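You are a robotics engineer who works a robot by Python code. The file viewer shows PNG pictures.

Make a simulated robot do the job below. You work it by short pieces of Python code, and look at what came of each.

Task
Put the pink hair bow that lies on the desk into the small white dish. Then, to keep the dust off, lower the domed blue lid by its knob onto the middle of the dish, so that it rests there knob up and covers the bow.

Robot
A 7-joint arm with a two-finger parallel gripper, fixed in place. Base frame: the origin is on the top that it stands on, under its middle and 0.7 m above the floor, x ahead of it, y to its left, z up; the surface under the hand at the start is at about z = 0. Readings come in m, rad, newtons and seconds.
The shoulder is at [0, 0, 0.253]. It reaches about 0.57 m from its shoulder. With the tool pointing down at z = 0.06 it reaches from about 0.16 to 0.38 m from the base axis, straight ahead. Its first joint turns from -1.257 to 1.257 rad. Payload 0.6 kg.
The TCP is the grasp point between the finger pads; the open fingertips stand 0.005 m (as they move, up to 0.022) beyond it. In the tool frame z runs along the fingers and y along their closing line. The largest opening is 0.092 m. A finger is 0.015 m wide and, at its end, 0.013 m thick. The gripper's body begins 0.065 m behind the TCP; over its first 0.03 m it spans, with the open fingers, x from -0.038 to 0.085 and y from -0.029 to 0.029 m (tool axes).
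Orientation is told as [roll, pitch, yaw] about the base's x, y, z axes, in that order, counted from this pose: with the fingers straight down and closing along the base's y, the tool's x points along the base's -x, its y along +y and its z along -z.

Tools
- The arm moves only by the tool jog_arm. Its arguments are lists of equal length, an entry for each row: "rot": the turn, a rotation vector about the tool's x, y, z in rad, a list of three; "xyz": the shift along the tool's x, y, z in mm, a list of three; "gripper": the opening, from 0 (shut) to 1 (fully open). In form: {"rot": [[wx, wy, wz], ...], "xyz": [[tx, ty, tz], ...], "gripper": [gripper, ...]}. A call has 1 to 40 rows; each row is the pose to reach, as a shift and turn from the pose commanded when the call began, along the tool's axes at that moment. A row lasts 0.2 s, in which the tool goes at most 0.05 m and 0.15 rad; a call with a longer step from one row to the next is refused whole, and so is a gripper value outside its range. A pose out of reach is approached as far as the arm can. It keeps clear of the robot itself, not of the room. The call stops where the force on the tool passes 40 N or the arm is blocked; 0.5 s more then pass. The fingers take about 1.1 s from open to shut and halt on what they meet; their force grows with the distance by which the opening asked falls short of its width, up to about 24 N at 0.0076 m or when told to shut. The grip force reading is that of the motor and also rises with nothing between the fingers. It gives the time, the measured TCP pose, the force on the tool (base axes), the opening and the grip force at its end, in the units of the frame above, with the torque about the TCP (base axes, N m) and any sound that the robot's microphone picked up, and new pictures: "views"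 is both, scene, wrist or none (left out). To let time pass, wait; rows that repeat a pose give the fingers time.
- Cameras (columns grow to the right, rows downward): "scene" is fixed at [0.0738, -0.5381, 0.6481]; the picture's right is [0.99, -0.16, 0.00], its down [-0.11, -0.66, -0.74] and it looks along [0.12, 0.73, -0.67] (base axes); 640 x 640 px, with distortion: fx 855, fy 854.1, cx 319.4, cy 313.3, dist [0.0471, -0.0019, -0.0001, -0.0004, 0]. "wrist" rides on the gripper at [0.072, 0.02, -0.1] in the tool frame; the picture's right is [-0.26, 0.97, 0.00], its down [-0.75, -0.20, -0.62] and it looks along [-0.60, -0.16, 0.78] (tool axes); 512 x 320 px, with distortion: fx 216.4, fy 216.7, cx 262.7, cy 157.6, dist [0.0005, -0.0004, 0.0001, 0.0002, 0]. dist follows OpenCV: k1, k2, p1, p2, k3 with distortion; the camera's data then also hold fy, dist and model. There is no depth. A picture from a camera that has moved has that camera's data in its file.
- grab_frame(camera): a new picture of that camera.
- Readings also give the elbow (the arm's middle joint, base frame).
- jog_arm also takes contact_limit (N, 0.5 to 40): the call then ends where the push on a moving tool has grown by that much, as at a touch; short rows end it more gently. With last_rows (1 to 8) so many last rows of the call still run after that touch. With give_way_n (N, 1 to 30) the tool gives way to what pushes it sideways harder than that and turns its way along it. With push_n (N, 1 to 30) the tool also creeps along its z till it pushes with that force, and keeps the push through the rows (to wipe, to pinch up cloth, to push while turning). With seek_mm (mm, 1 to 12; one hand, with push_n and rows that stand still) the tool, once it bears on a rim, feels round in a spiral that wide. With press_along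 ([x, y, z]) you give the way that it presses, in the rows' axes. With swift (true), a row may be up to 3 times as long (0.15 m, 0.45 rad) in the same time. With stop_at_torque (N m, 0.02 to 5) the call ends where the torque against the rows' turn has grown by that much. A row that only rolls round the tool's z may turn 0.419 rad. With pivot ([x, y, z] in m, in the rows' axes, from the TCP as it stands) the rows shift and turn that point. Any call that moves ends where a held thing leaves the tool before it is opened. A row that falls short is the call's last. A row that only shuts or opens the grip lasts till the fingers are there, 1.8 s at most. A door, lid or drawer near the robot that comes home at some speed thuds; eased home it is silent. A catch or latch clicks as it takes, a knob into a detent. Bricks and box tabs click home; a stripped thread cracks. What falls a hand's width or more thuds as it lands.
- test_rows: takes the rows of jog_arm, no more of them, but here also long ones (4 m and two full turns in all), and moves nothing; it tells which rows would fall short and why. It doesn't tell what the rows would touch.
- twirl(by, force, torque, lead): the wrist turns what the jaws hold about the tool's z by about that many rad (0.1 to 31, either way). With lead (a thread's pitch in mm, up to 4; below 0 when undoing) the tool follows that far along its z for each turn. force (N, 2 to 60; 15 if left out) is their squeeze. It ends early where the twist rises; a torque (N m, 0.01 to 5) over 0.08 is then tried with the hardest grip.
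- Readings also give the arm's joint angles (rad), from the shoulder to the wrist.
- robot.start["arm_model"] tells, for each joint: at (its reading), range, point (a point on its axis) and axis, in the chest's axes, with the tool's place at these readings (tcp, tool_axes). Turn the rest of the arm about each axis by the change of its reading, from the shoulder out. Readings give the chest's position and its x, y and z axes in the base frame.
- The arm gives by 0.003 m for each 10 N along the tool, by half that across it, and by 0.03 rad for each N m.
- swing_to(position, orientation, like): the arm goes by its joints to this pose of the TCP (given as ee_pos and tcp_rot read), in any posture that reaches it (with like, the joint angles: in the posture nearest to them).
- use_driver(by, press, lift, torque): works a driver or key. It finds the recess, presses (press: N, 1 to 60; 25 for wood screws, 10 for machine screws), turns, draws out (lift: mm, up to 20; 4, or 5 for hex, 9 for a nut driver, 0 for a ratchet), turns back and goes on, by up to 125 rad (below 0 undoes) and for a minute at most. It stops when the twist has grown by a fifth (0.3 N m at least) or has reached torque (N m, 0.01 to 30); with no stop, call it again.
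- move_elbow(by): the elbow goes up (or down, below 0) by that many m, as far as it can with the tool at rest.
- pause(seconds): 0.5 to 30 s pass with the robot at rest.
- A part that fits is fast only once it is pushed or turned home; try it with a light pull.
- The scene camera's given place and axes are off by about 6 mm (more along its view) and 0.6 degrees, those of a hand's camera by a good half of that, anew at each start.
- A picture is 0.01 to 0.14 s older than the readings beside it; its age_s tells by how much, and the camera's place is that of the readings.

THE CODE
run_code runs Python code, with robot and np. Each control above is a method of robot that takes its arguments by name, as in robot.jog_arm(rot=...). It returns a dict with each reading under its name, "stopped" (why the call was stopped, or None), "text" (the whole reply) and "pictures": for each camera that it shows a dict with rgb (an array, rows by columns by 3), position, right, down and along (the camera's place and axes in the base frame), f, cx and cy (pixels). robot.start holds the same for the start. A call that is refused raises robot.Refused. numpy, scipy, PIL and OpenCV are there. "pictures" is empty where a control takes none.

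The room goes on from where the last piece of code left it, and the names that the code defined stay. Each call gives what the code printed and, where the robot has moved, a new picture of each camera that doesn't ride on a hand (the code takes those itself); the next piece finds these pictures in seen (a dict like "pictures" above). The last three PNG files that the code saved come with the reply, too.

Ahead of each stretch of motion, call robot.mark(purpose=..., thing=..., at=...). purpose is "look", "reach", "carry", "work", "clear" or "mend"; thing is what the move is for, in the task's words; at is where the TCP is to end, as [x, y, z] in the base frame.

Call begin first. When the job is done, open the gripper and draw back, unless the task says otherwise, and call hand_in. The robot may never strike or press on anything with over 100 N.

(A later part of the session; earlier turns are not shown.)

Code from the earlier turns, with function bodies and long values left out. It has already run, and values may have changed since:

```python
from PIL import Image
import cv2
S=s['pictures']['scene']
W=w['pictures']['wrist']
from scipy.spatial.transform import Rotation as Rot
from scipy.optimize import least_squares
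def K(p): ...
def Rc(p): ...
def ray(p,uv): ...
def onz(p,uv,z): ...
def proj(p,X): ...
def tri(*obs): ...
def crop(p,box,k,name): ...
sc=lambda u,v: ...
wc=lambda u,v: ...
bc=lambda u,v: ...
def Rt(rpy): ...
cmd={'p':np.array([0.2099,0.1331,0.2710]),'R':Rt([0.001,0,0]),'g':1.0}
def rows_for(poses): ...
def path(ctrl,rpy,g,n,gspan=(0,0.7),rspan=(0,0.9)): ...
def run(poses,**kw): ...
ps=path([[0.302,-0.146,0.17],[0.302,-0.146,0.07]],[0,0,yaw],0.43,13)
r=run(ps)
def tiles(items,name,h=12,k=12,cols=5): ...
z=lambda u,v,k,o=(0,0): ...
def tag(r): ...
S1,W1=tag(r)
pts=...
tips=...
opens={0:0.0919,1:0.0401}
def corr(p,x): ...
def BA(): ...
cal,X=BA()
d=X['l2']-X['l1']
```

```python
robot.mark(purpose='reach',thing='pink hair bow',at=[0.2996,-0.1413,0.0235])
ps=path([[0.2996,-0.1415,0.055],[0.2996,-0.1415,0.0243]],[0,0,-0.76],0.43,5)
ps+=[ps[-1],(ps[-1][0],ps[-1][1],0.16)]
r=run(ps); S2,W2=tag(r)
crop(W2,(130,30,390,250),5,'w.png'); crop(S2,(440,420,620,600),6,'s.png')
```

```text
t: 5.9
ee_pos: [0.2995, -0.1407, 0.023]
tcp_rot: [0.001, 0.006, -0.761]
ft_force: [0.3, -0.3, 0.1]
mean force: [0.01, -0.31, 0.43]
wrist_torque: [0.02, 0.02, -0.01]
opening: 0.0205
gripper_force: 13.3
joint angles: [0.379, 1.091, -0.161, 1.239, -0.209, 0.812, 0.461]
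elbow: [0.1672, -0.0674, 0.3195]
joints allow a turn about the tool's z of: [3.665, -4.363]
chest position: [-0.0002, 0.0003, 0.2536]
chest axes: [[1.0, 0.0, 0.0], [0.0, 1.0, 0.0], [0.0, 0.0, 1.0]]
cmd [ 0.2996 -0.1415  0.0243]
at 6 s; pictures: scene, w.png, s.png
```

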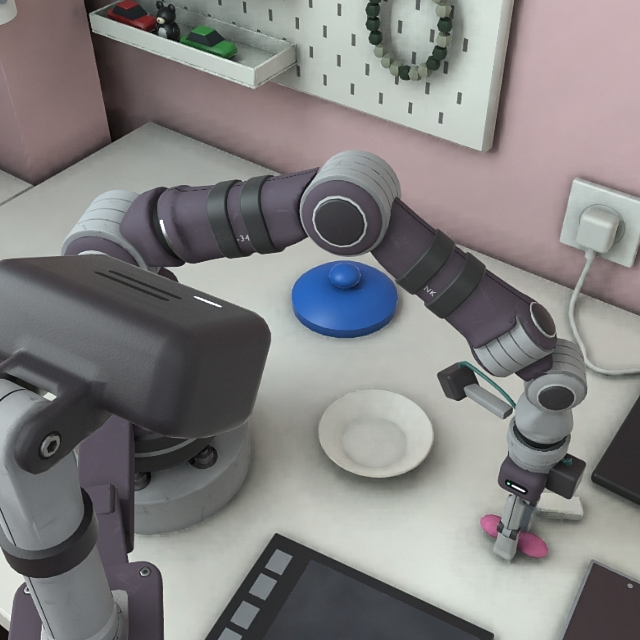

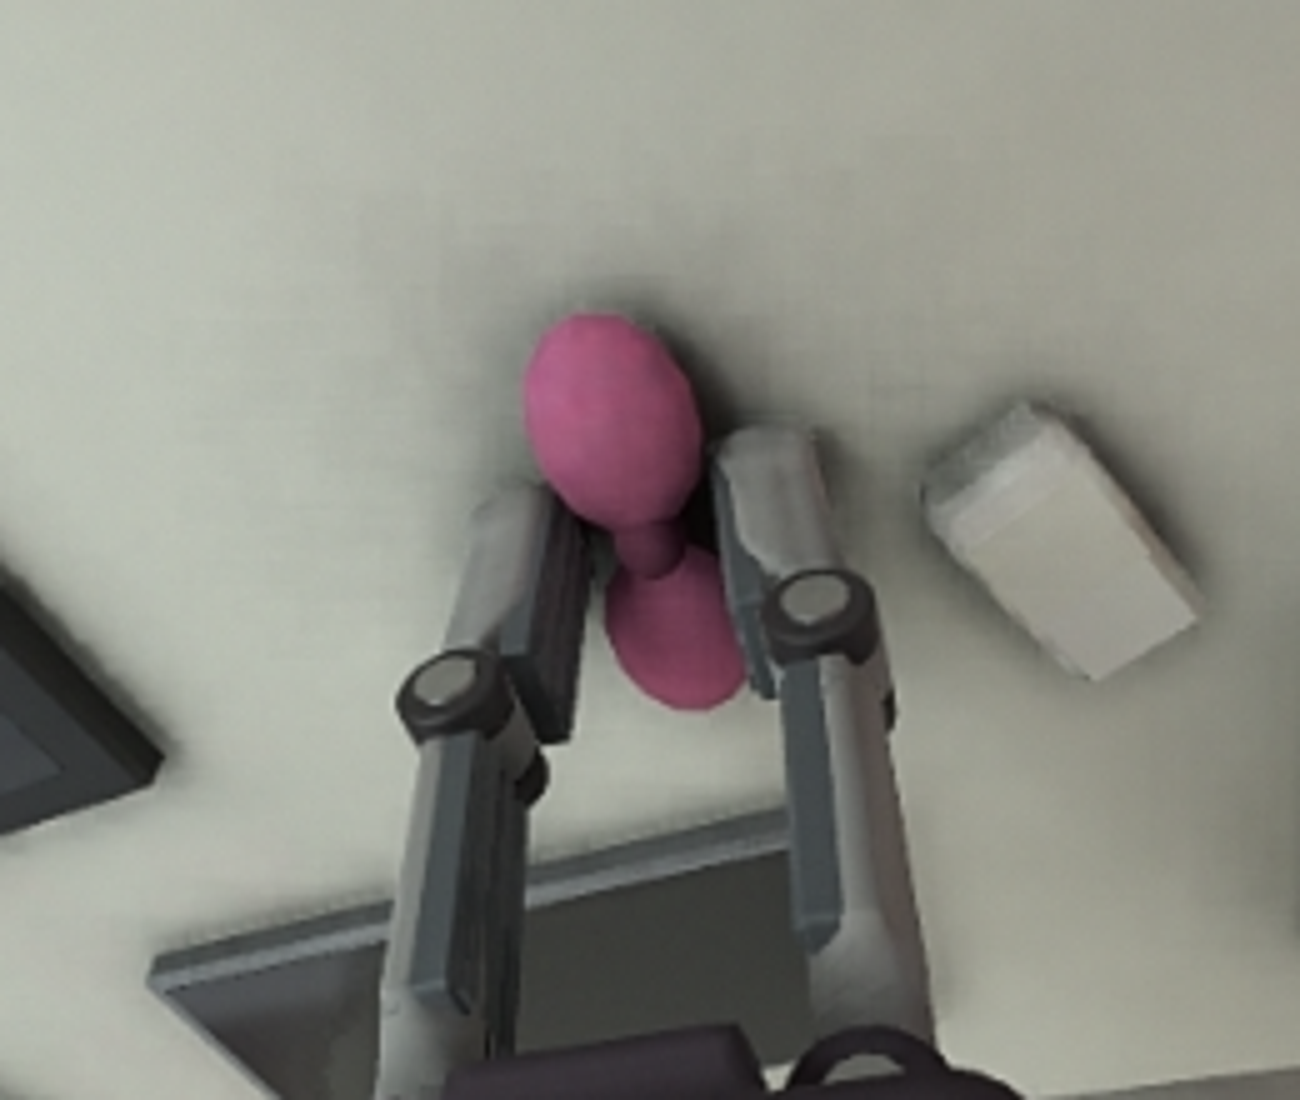

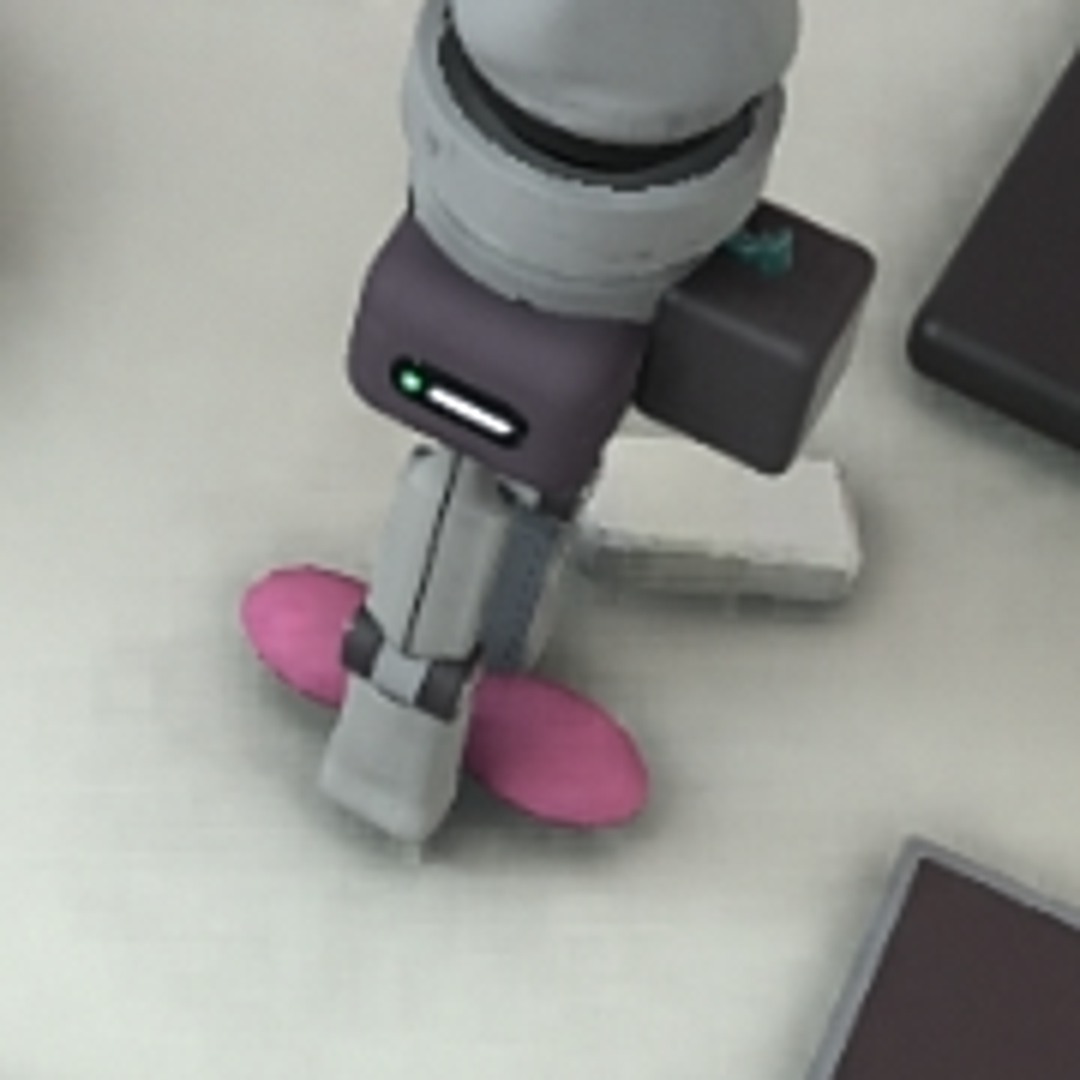

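```python
import time; time.sleep(1)
w=robot.grab_frame(camera='wrist'); s=robot.grab_frame(camera='scene'); print(w['text'])
a=np.hstack([W2['rgb'][70:200,200:320],w['pictures']['wrist']['rgb'][70:200,200:320]])
Image.fromarray(a).resize((240*6,130*6),Image.BICUBIC).save('w.png')
a=np.hstack([p['rgb'][490:575,470:560] for p in (S,S2,s['pictures']['scene'])])
Image.fromarray(a).resize((270*6,85*6),Image.BICUBIC).save('s.png')
```

```text
taken
at 6 s; pictures: w.png, s.png
```

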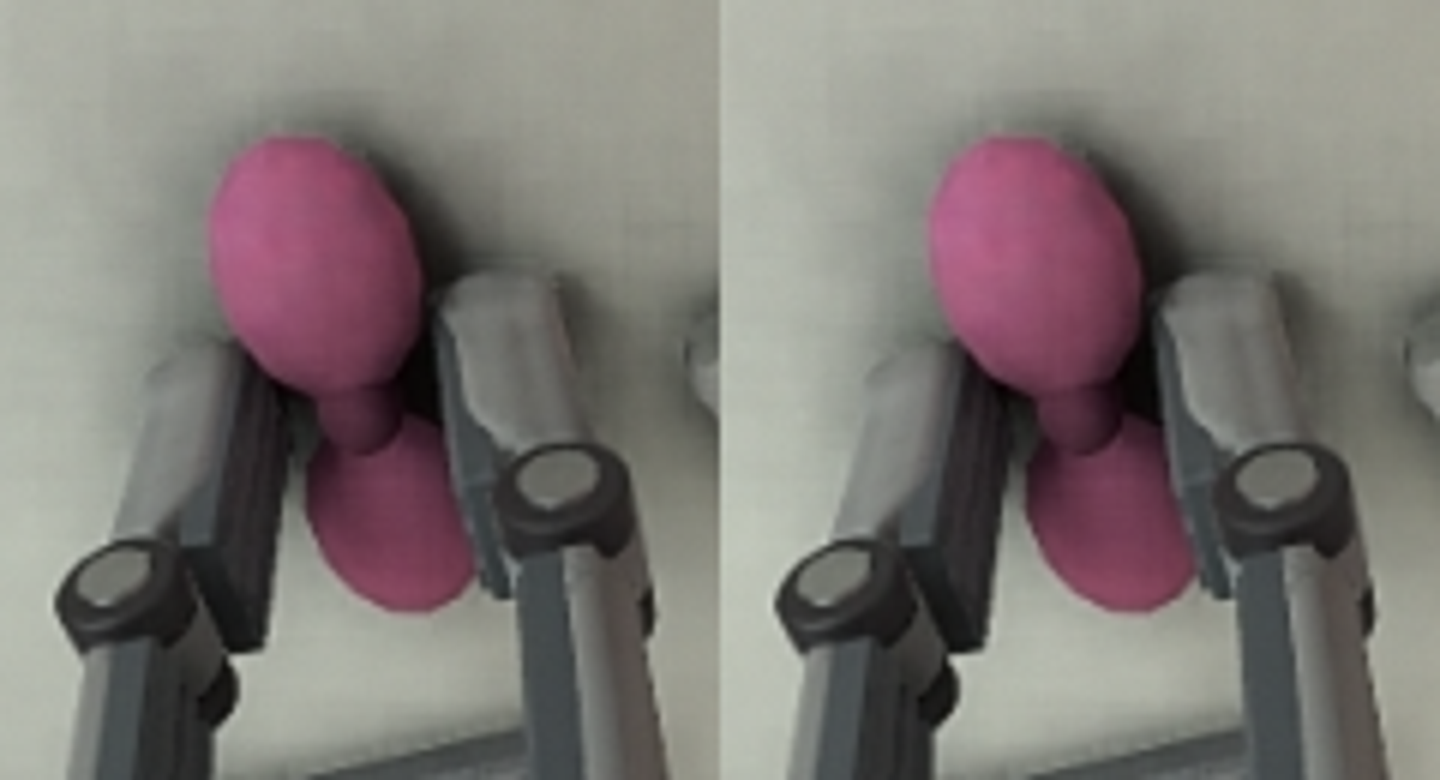

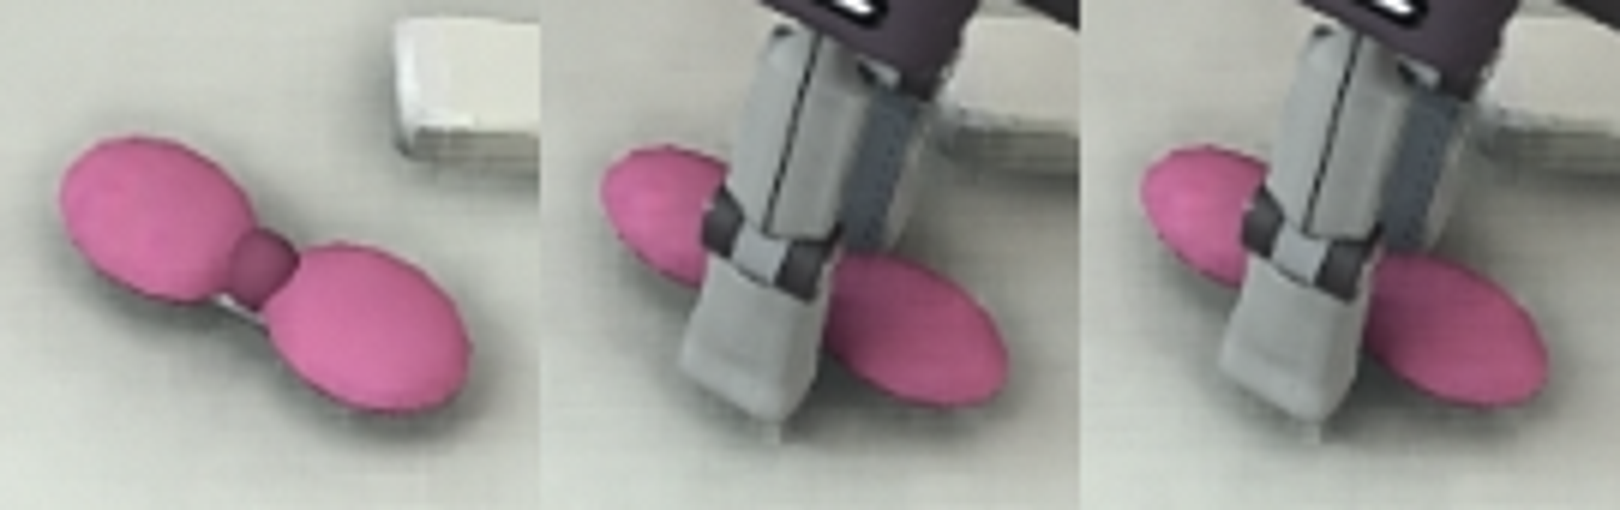

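```python
from scipy.ndimage import map_coordinates, gaussian_filter
def circ(c,th): return np.c_[c[0]+c[3]*np.cos(th),c[1]+c[3]*np.sin(th),np.full(len(th),c[2])]
def edges(p,c,th,rng=3,thr=3):
    q=corr(p,cal); uv=proj(q,circ(c,th)); t=proj(q,circ(c,th+0.01))-uv; t/=np.linalg.norm(t,axis=1)[:,None]; nn=np.c_[t[:,1],-t[:,0]]
    im=[gaussian_filter(p['rgb'][...,i].astype(float),0.6) for i in range(3)]; ss=np.arange(-rng,rng+.01,0.1); out=[]
    H,Wd=im[0].shape
    for u,n_ in zip(uv,nn):
        if not(4<u[0]<Wd-4 and 4<u[1]<H-4): continue
        P=u+ss[:,None]*n_; g=np.sqrt(sum(np.gradient(map_coordinates(i,[P[:,1],P[:,0]],order=3,prefilter=False),0.1)**2 for i in im)/3)
        j=g.argmax()
        if g[j]>thr and 0<j<len(ss)-1: out.append(P[j])
    return np.array(out)
def cres(q,E,c):
    P=np.array([onz(q,e,c[2]) for e in E]); th=np.arctan2(P[:,1]-c[1],P[:,0]-c[0]); uv=proj(q,circ(c,th)); t=proj(q,circ(c,th+0.01))-uv; t/=np.linalg.norm(t,axis=1)[:,None]
    return (E-uv)[:,0]*t[:,1]-(E-uv)[:,1]*t[:,0]
def fitc(obs,c0):
    s=least_squares(lambda c:np.concatenate([cres(corr(p,cal),E,c) for p,E in obs]),c0,x_scale=0.001,loss='soft_l1',f_scale=0.4)
    print(s.x.round(4),np.median(abs(s.fun)).round(2),len(s.fun)); return s.x
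def overlay(p,box,k,cs,E=None):
    im=np.array(Image.fromarray(p['rgb']).crop(box).resize(((box[2]-box[0])*k,(box[3]-box[1])*k),Image.BICUBIC))
    for c in cs:
        for u in proj(corr(p,cal),circ(c,np.linspace(0,6.283,60))): cv2.circle(im,tuple(((u-box[:2]+.5)*k).astype(int).tolist()),1,(255,0,0),-1)
    if E is not None:
        for u in E: cv2.circle(im,tuple(((u-box[:2]+.5)*k).astype(int).tolist()),1,(0,255,0),-1)
    return im
TH=np.linspace(0,2*np.pi,72,endpoint=False)
rim=np.array([0.202,-0.0214,0.022,0.054])
for it in range(2):
    orim=[(p,edges(p,rim,TH)) for p in (S,W)]; rim=fitc(orim,rim)
fl=np.array([0.202,-0.0214,0.006,0.030])
Image.fromarray(np.hstack([overlay(S,(310,370,440,500),6,[rim,fl],orim[0][1]),overlay(W,(127,32,205,110),10,[rim,fl],orim[1][1])])).save('a.png')
```

```text
[ 0.203  -0.0211  0.022   0.0538] 0.24 141
[ 0.203  -0.0211  0.022   0.0539] 0.22 139
at 6 s; pictures: a.png
```

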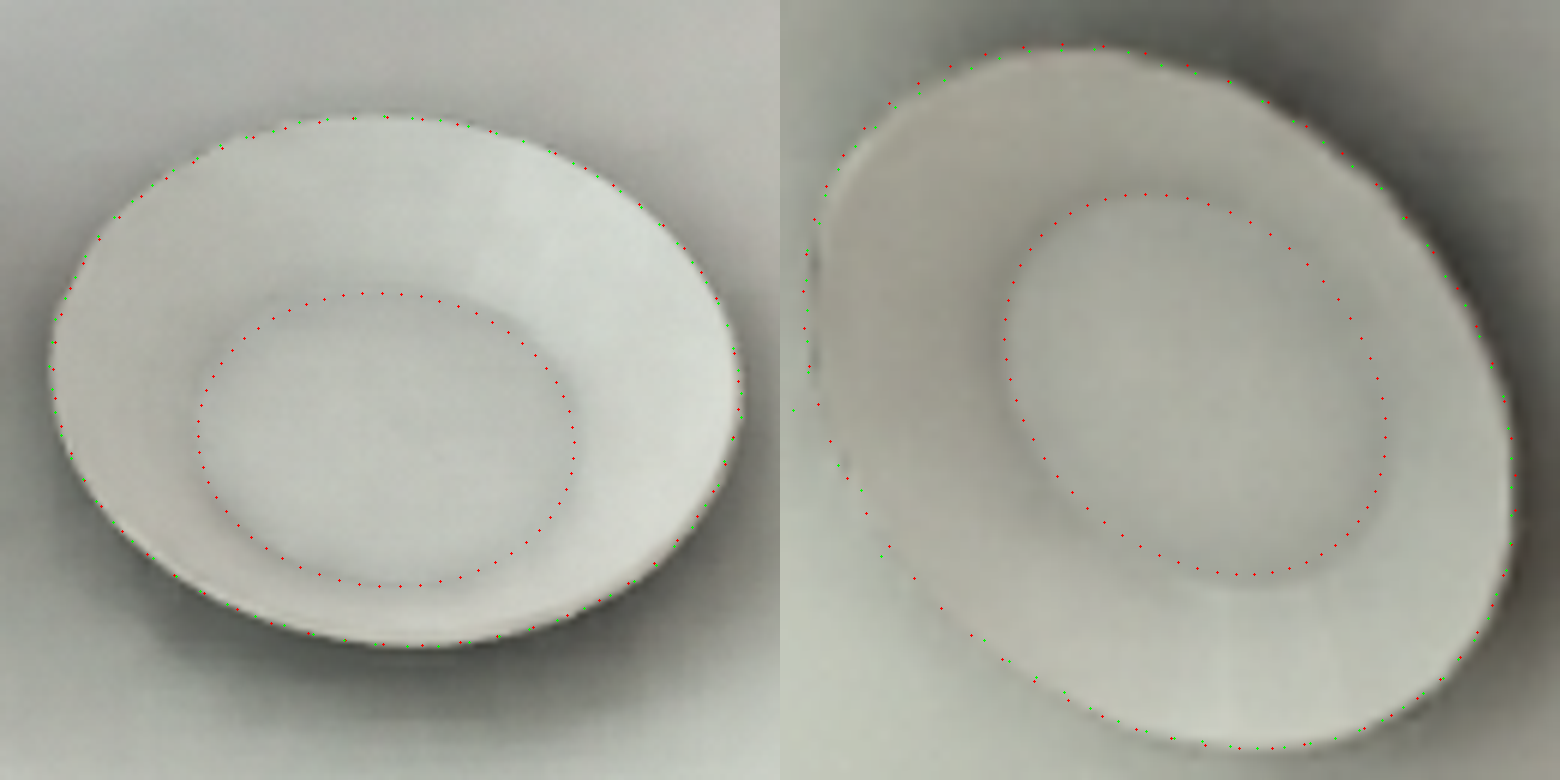

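```python
robot.mark(purpose='carry',thing='pink hair bow',at=[0.2027,-0.0212,0.029])
ps=path([[0.2996,-0.1415,0.10],[0.2027,-0.0215,0.115],[0.2027,-0.0215,0.062]],[0,0,-0.42],0.16,11)
t=robot.test_rows(**rows_for(ps))['text'];print(t)
if t.startswith('every'):
    r=run(ps); S3,W3=tag(r)
    Image.fromarray(overlay(W3,(130,0,390,220),5,[rim,fl])).save('w.png'); crop(S3,(290,330,470,510),6,'s.png')
```

```text
every row is in reach
t: 8.5
ee_pos: [0.202, -0.0221, 0.0639]
tcp_rot: [0.0, -0.002, -0.423]
ft_force: [-0.3, -0.2, 0.2]
wrist_torque: [-0.01, 0.05, 0.04]
opening: 0.0205
gripper_force: 13.5
joint angles: [-0.028, 0.482, -0.169, 2.258, -0.086, 0.405, 0.333]
elbow: [0.1061, -0.0006, 0.4109]
joints allow a turn about the tool's z of: [2.618, -3.316]
chest position: [-0.0002, 0.0003, 0.2536]
chest axes: [[1.0, 0.0, 0.0], [0.0, 1.0, 0.0], [0.0, 0.0, 1.0]]
cmd [ 0.2027 -0.0215  0.062 ]
at 9 s; pictures: scene, w.png, s.png
```

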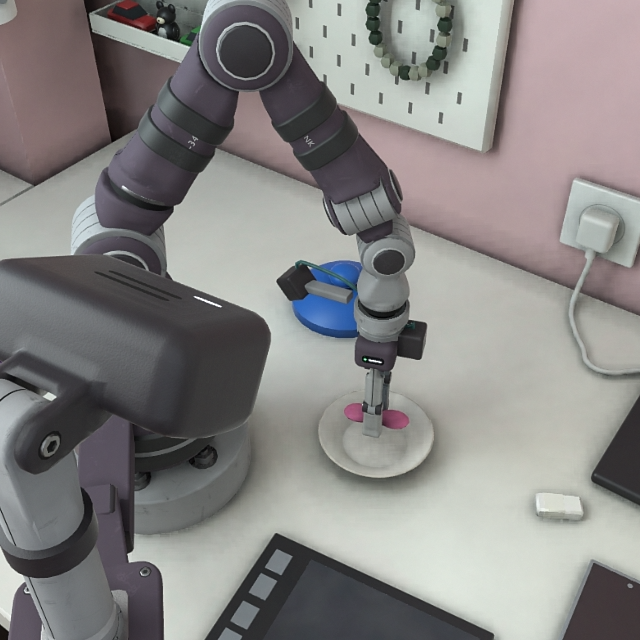

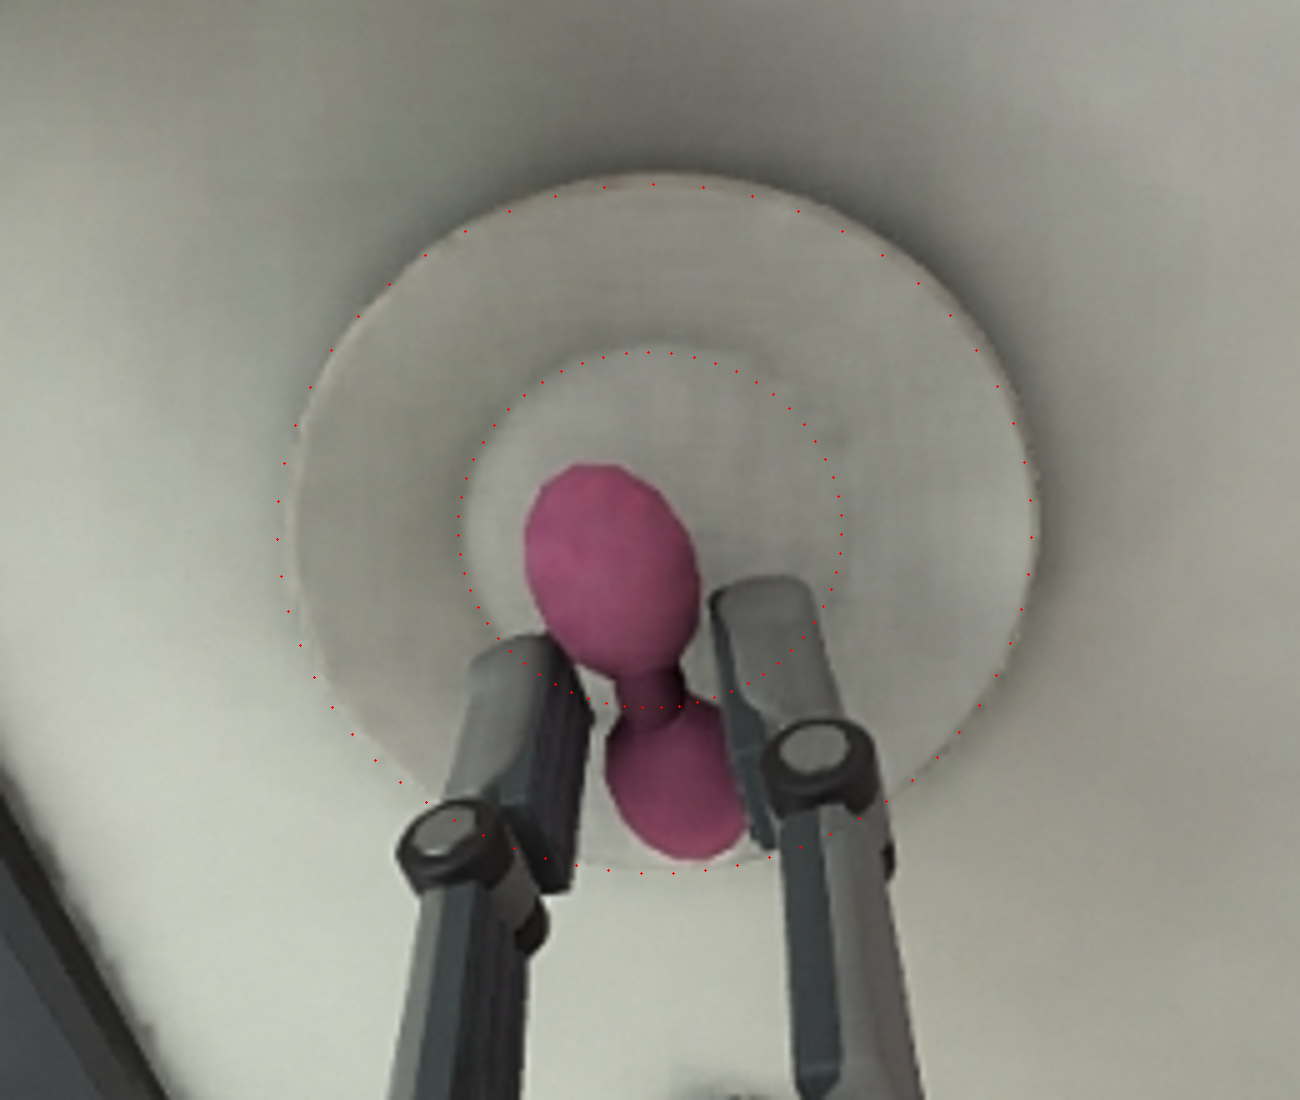

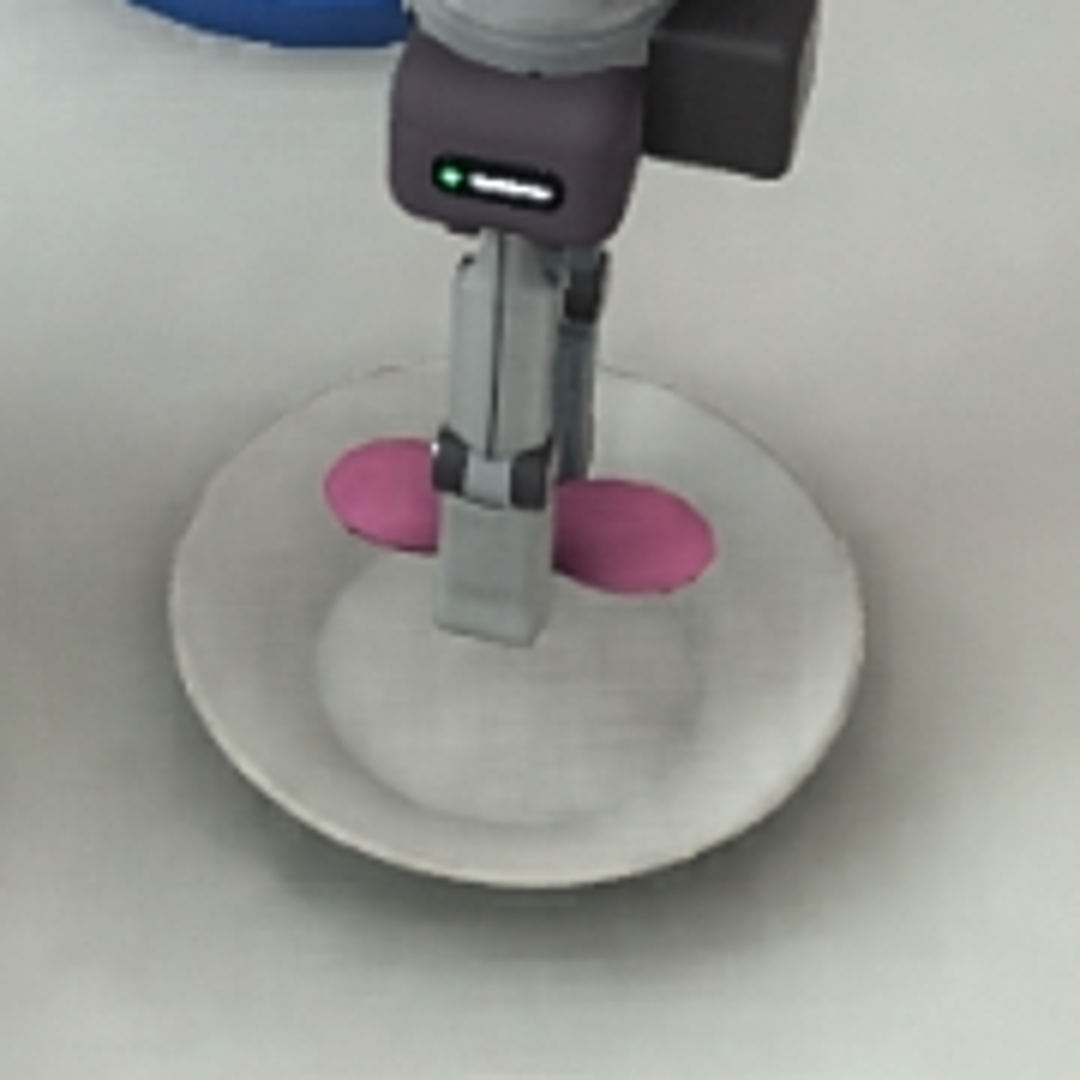

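```python
def eecam(p):
    Rtool=Rc(p).T@(Rc(W)@W['Rt']); return p['position']-Rtool@np.array([0.072,0.02,-0.1005])
for p in (W,W1,W2,W3): print(p['ee'],eecam(p).round(4))
c=rim.copy()
for it in range(3):
    E3=edges(W3,c,TH); E3=E3[E3[:,1]<155]; c=fitc([(W3,E3)],c)
rim3=c
ps=path([[0.2025,-0.0202,0.0272]],None,0.16,6)
t=robot.test_rows(**rows_for(ps))['text'];print(t)
if t.startswith('every'):
    r=run(ps,contact_limit=2.5); S4,W4=tag(r)
    Image.fromarray(overlay(W4,(130,20,390,240),5,[rim,fl])).save('w.png'); crop(S4,(290,330,470,510),6,'s.png')
```

```text
[0.2101 0.133  0.2702] [0.2099 0.1327 0.2712]
[ 0.3024 -0.1457  0.0688] [ 0.3013 -0.1447  0.0707]
[ 0.2995 -0.1407  0.023 ] [ 0.298  -0.1408  0.0239]
[ 0.202  -0.0221  0.0639] [ 0.2014 -0.0209  0.0618]
[ 0.1919 -0.0109  0.0468  0.0438] 0.19 44
[ 0.9667 -0.6371 -1.8331  0.7487] 0.24 53
[ 0.8178 -0.5164 -1.4728  0.6129] 0.25 52
every row is in reach
t: 10.8
ee_pos: [0.2015, -0.0204, 0.032]
tcp_rot: [0.0, 0.0, -0.423]
ft_force: [-1.1, 0.6, 0.2]
wrist_torque: [0.02, 0.03, 0.0]
opening: 0.0205
gripper_force: 13.2
joint angles: [-0.017, 0.639, -0.155, 2.236, -0.096, 0.271, 0.342]
elbow: [0.1311, -0.0012, 0.3944]
joints allow a turn about the tool's z of: [2.618, -3.316]
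chest position: [-0.0002, 0.0003, 0.2536]
chest axes: [[1.0, 0.0, 0.0], [0.0, 1.0, 0.0], [0.0, 0.0, 1.0]]
stopped in row 6: the force on the tool changed by as much as was asked; the commanded pose now lies on the row's line, as far along as the tool got
cmd [ 0.2015 -0.0204  0.032 ]
at 11 s; pictures: scene, w.png, s.png
```

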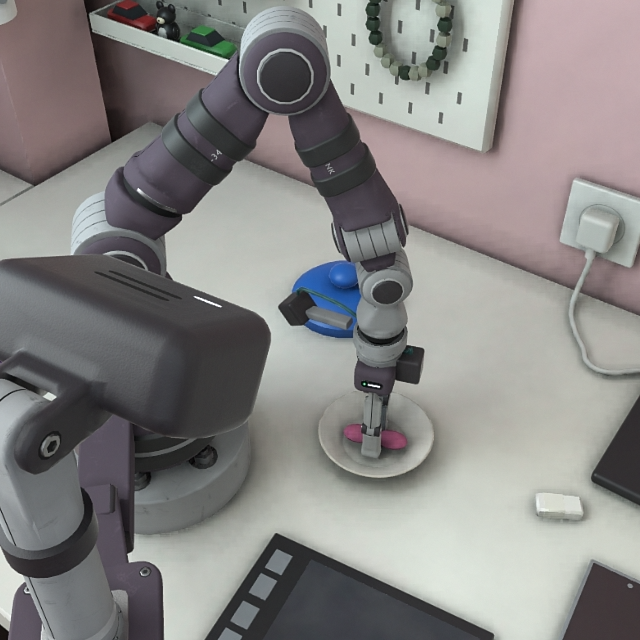

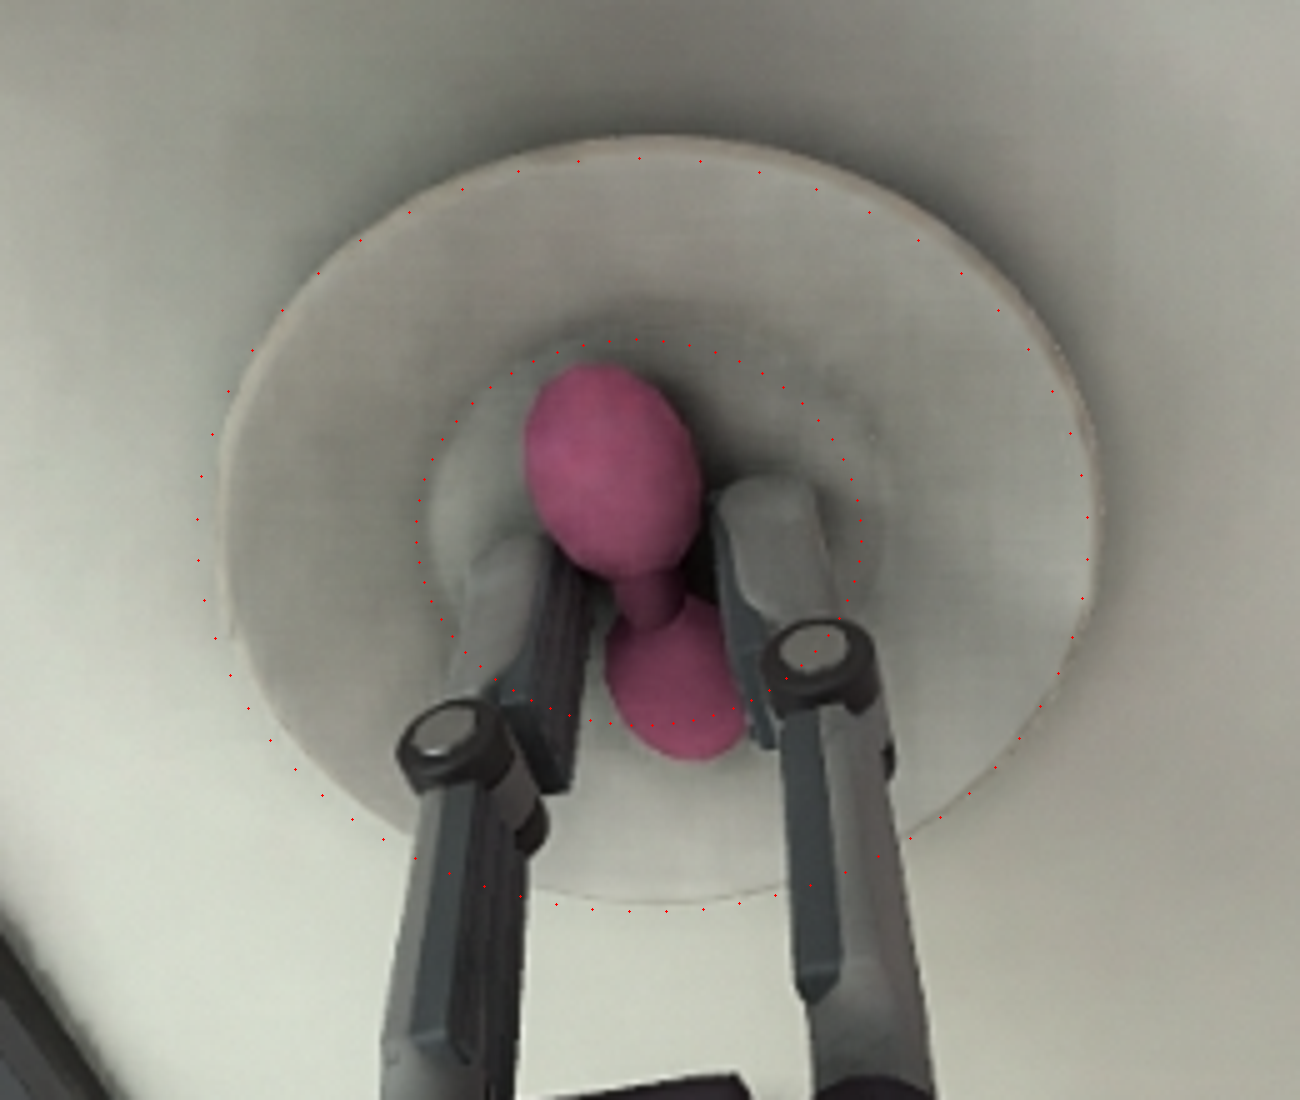

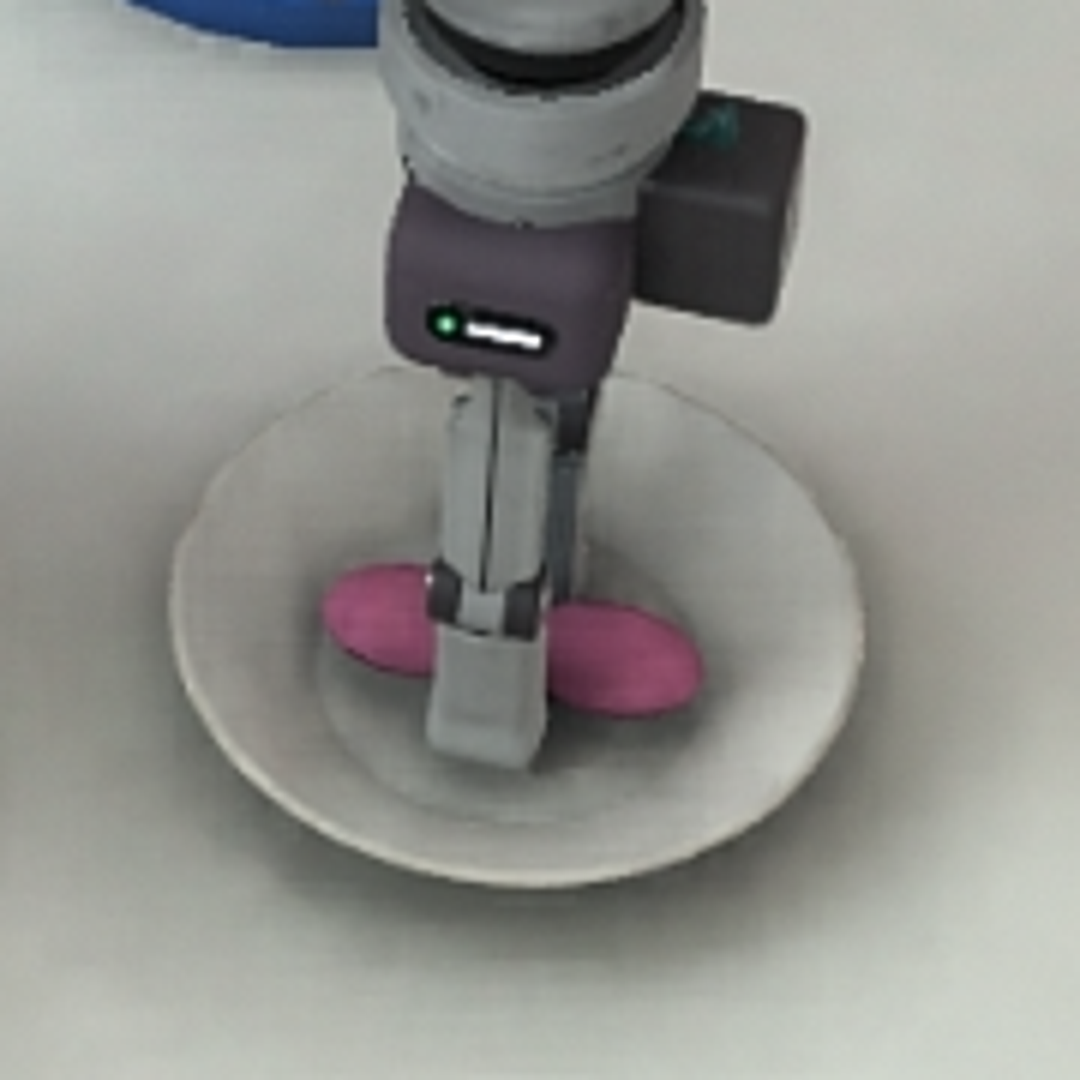

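```python
print(eecam(W4))
cmd['p']=np.array([0.2025,-0.0203,0.0308]); cmd['R']=Rt([0,0,-0.42])
Sq,Wq=corr(S,cal),corr(W,cal)
print('wall',onz(Sq,(170,130),0),onz(Sq,(640,316),0),onz(Sq,(400,222),0))
lc=lambda u,v:z(u,v,9,(280,245))
# knob size
k=X['knob']; D=np.linalg.norm(k-Sq['position'])
print('knob w',np.linalg.norm(ray(Sq,lc(441,272))-ray(Sq,lc(728,272)))*D,'h',np.linalg.norm(ray(Sq,lc(585,160))-ray(Sq,lc(580,390)))*D, 'elev',np.degrees(np.arcsin(-ray(Sq,lc(585,275))[2])))
top=np.array([lc(*u) for u in [(108,450),(130,560),(200,650),(320,718),(450,755),(590,768),(750,752),(880,705),(980,632),(1040,545),(1058,470)]])
bot=np.array([lc(*u) for u in [(135,630),(215,720),(345,793),(500,832),(650,835),(790,805),(900,762),(985,703),(1035,615)]])
for E in (top,bot):
    s=least_squares(lambda c:cres(Sq,E,[c[0],k[1],c[1],c[2]]),[k[0],0.005,0.06]); print(s.x.round(4),s.fun.round(1))
lt=np.array([k[0],k[1],0.01,0.059]);lb=np.array([k[0],k[1],-0.001,0.059])
Image.fromarray(np.hstack([overlay(S,(280,230,410,360),6,[lt,lb]),overlay(W,(237,0,367,130),6,[lt,lb])])).save('a.png')
```

```text
[ 0.20149464 -0.01911402  0.03138937]
wall [0.02691167 0.61679573 0.        ] [0.53300484 0.11219242 0.        ] [0.31064153 0.33263583 0.        ]
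knob w 0.0357917453768594 h 0.028698745801197963 elev 39.33680309108076
[0.2125 0.0086 0.0605] [ 0.3 -0.2 -0.5 -0.   0.3  0.3 -0.  -0.1  0.   0.  -0.1]
[ 0.2128 -0.0023  0.0609] [-0.1  0.1  0.1  0.   0.   0.3 -0.2 -0.6  0.5]
at 11 s; pictures: a.png
```

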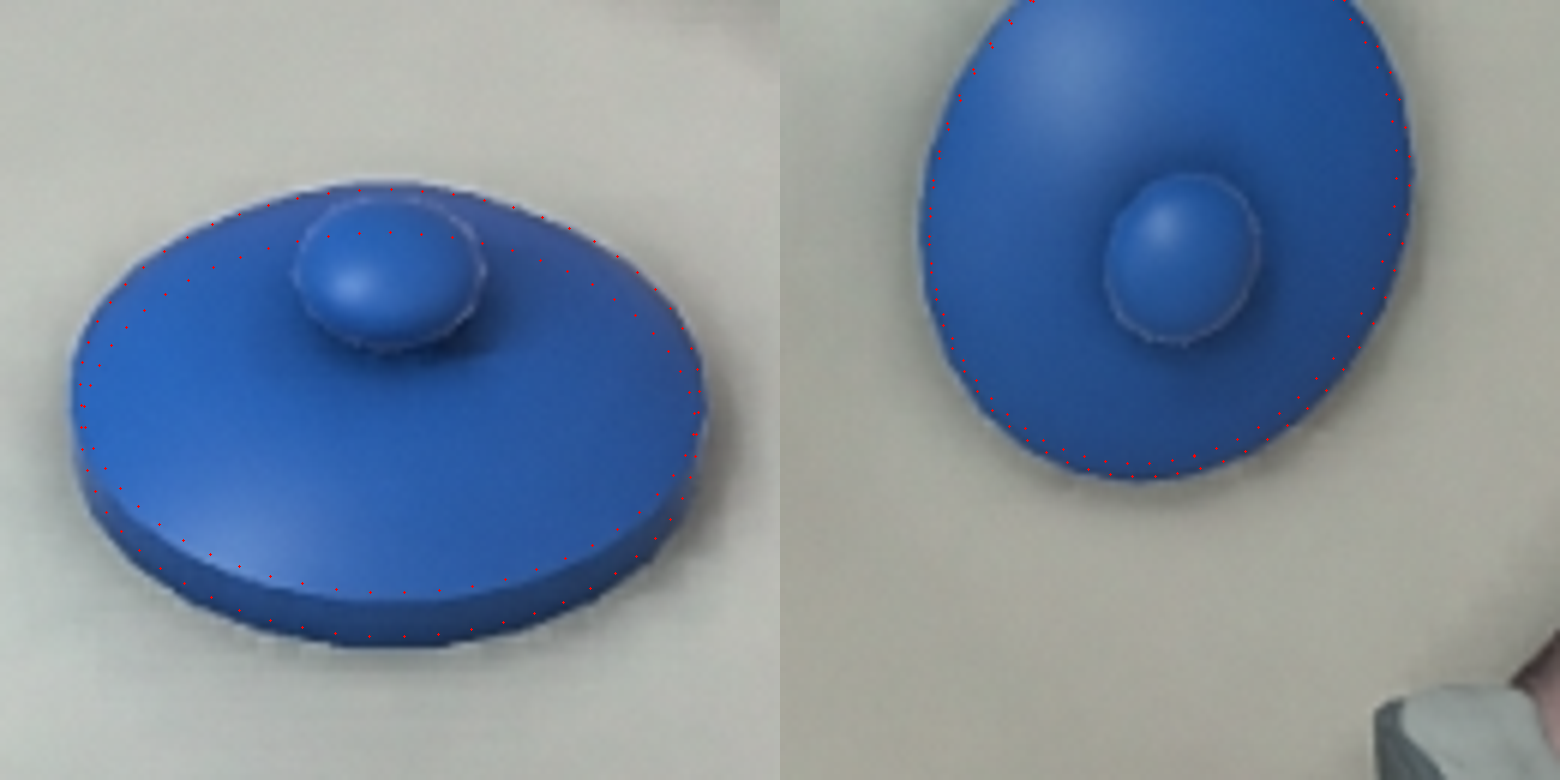

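```python
robot.mark(purpose='clear',thing='pink hair bow',at=[0.2025,-0.0203,0.052])
p0,Rr=cmd['p'].copy(),cmd['R']
ps=[(p0,Rr,0.34),(p0+[0,0,0.002],Rr,0.34),(p0+[0,0,0.010],Rr,0.38),(p0+[0,0,0.022],Rr,0.42)]
r=run(ps); S5,W5=tag(r)
Image.fromarray(overlay(W5,(130,0,390,220),5,[rim,fl])).save('w.png'); crop(S5,(290,330,470,510),6,'s.png')
```

```text
t: 12.4
ee_pos: [0.202, -0.0208, 0.0536]
tcp_rot: [0.0, -0.002, -0.423]
ft_force: [-0.3, -1.2, -1.0]
wrist_torque: [0.01, 0.01, 0.02]
opening: 0.0383
gripper_force: 0.0
joint angles: [-0.024, 0.524, -0.162, 2.255, -0.087, 0.367, 0.339]
elbow: [0.1163, 0.0001, 0.4089]
joints allow a turn about the tool's z of: [2.618, -3.316]
chest position: [-0.0002, 0.0003, 0.2536]
chest axes: [[1.0, 0.0, 0.0], [0.0, 1.0, 0.0], [0.0, 0.0, 1.0]]
cmd [ 0.2025 -0.0203  0.0528]
at 12 s; pictures: scene, w.png, s.png
```

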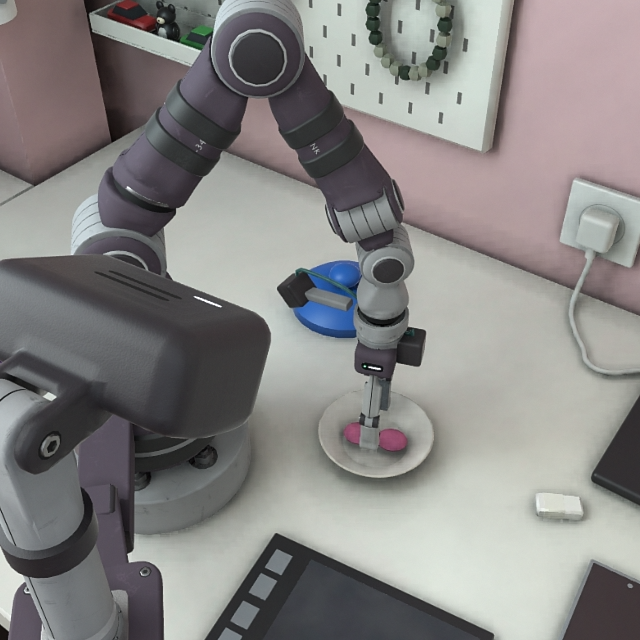

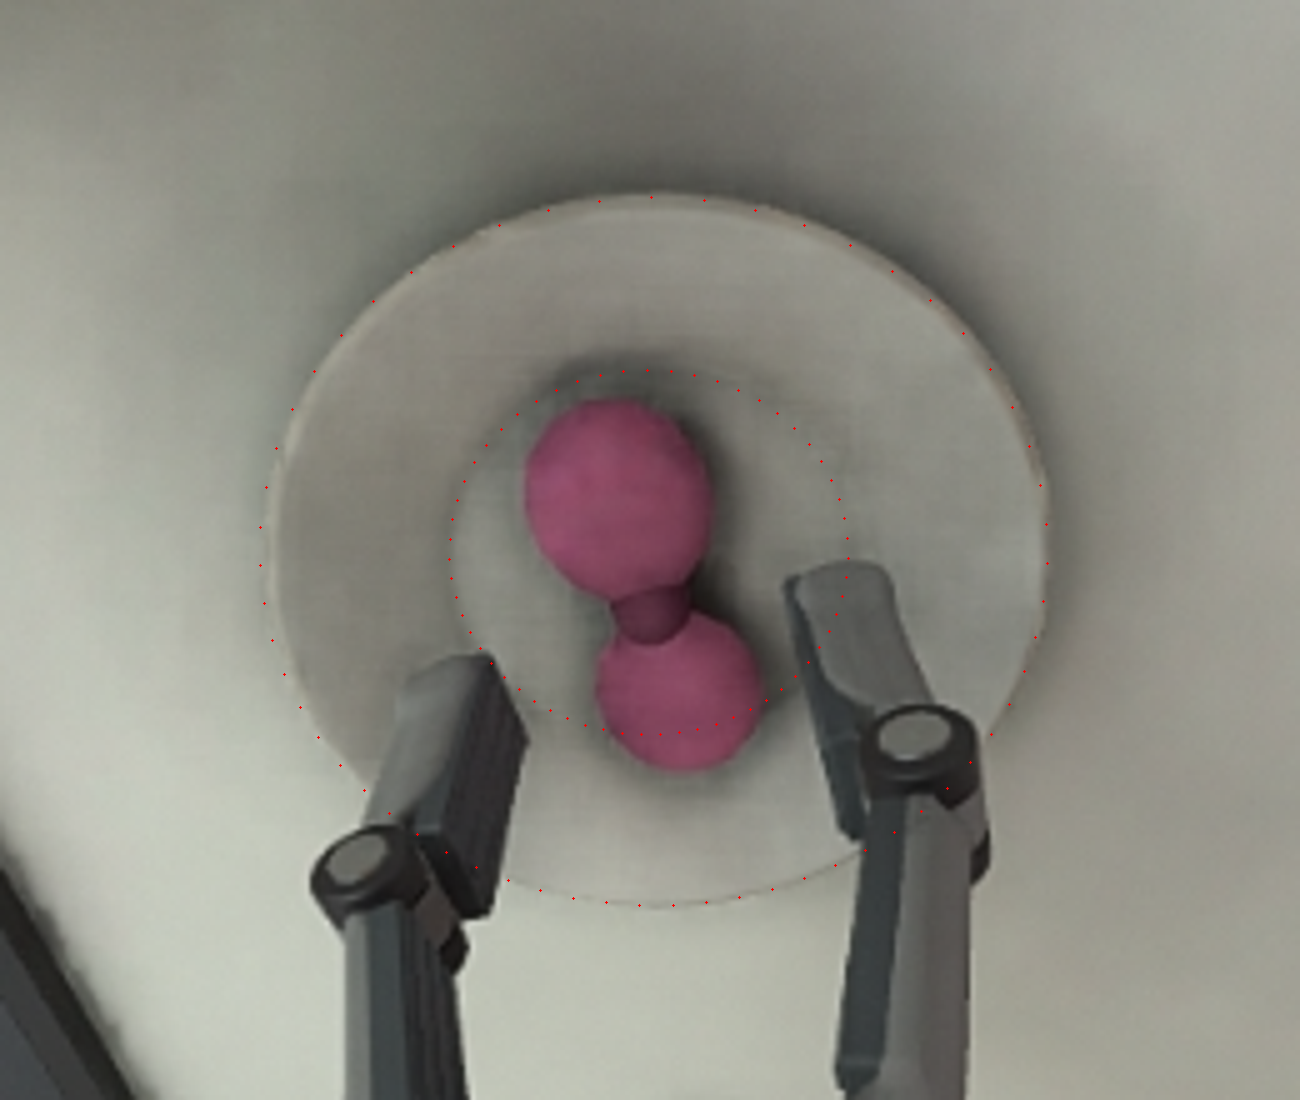

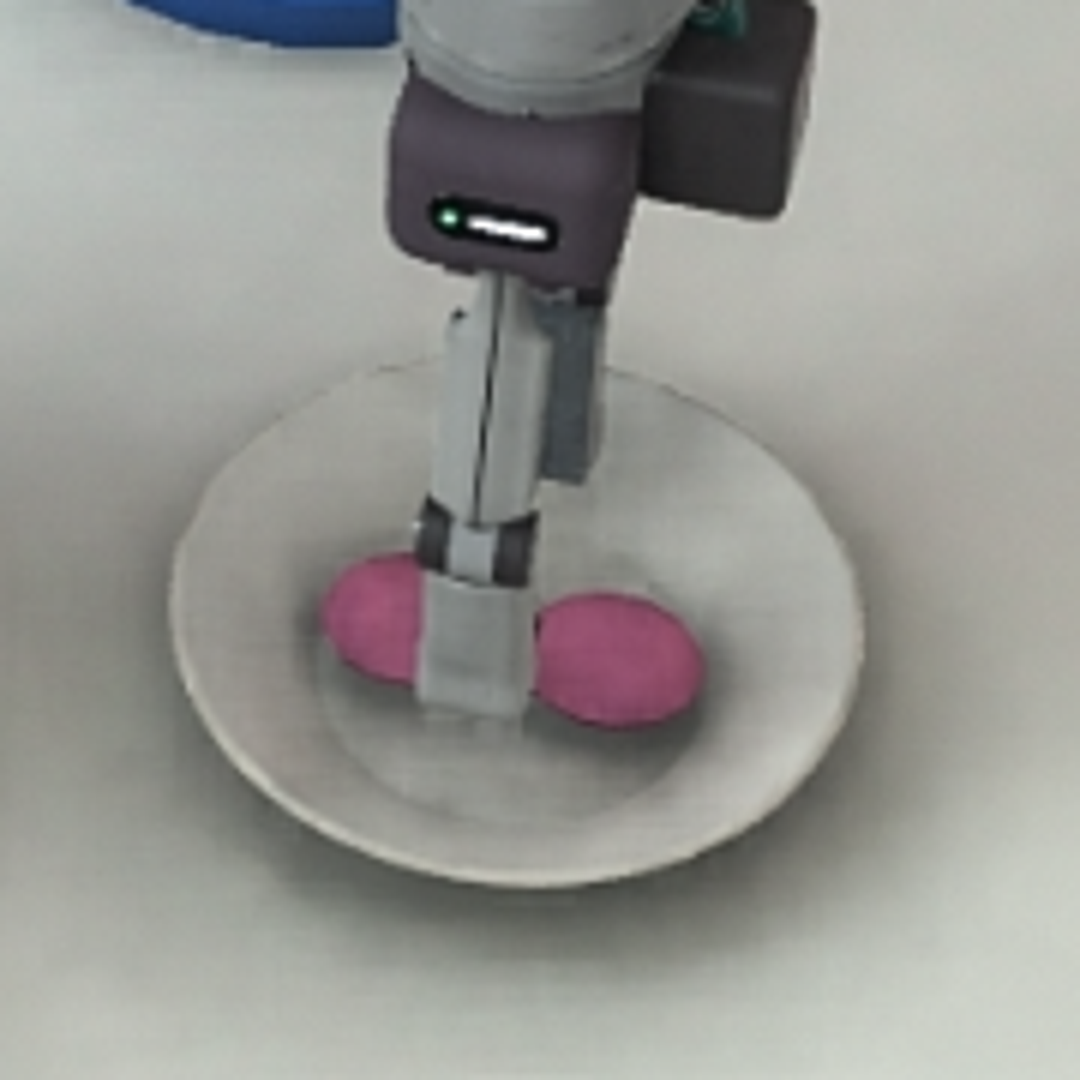

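```python
robot.mark(purpose='reach',thing='knob of the domed blue lid',at=[0.2127,0.1949,0.051])
ps=path([[0.2025,-0.005,0.11],[0.2127,0.185,0.125],[0.2127,0.1949,0.085]],[0,0,0.3],0.65,11,gspan=(0.1,0.7))
t=robot.test_rows(**rows_for(ps))['text'];print(t)
if t.startswith('every'):
    r=run(ps); S6,W6=tag(r); print(eecam(W6))
    lt=np.array([0.2126,k[1],0.0086,0.0606]);lb=np.array([0.2126,k[1],-0.0023,0.0606]);ke=np.array([*k,0.0177])
    Image.fromarray(overlay(W6,(130,0,390,220),5,[lt,ke])).save('w.png'); crop(S6,(260,180,440,360),6,'s.png')
```

```text
every row is in reach
t: 15.1
ee_pos: [0.2126, 0.1944, 0.086]
tcp_rot: [0.004, 0.001, 0.302]
ft_force: [0.0, 0.3, -0.7]
wrist_torque: [-0.04, 0.02, 0.0]
opening: 0.0579
gripper_force: 0.0
joint angles: [-0.641, 0.682, 0.168, 1.669, 0.145, 0.792, 0.367]
elbow: [0.1072, 0.0843, 0.3861]
joints allow a turn about the tool's z of: [3.142, -3.84]
chest position: [-0.0002, 0.0003, 0.2536]
chest axes: [[1.0, 0.0, 0.0], [0.0, 1.0, 0.0], [0.0, 0.0, 1.0]]
cmd [0.2127 0.1949 0.085 ]
[0.21100841 0.19380577 0.08700133]
at 15 s; pictures: scene, w.png, s.png
```

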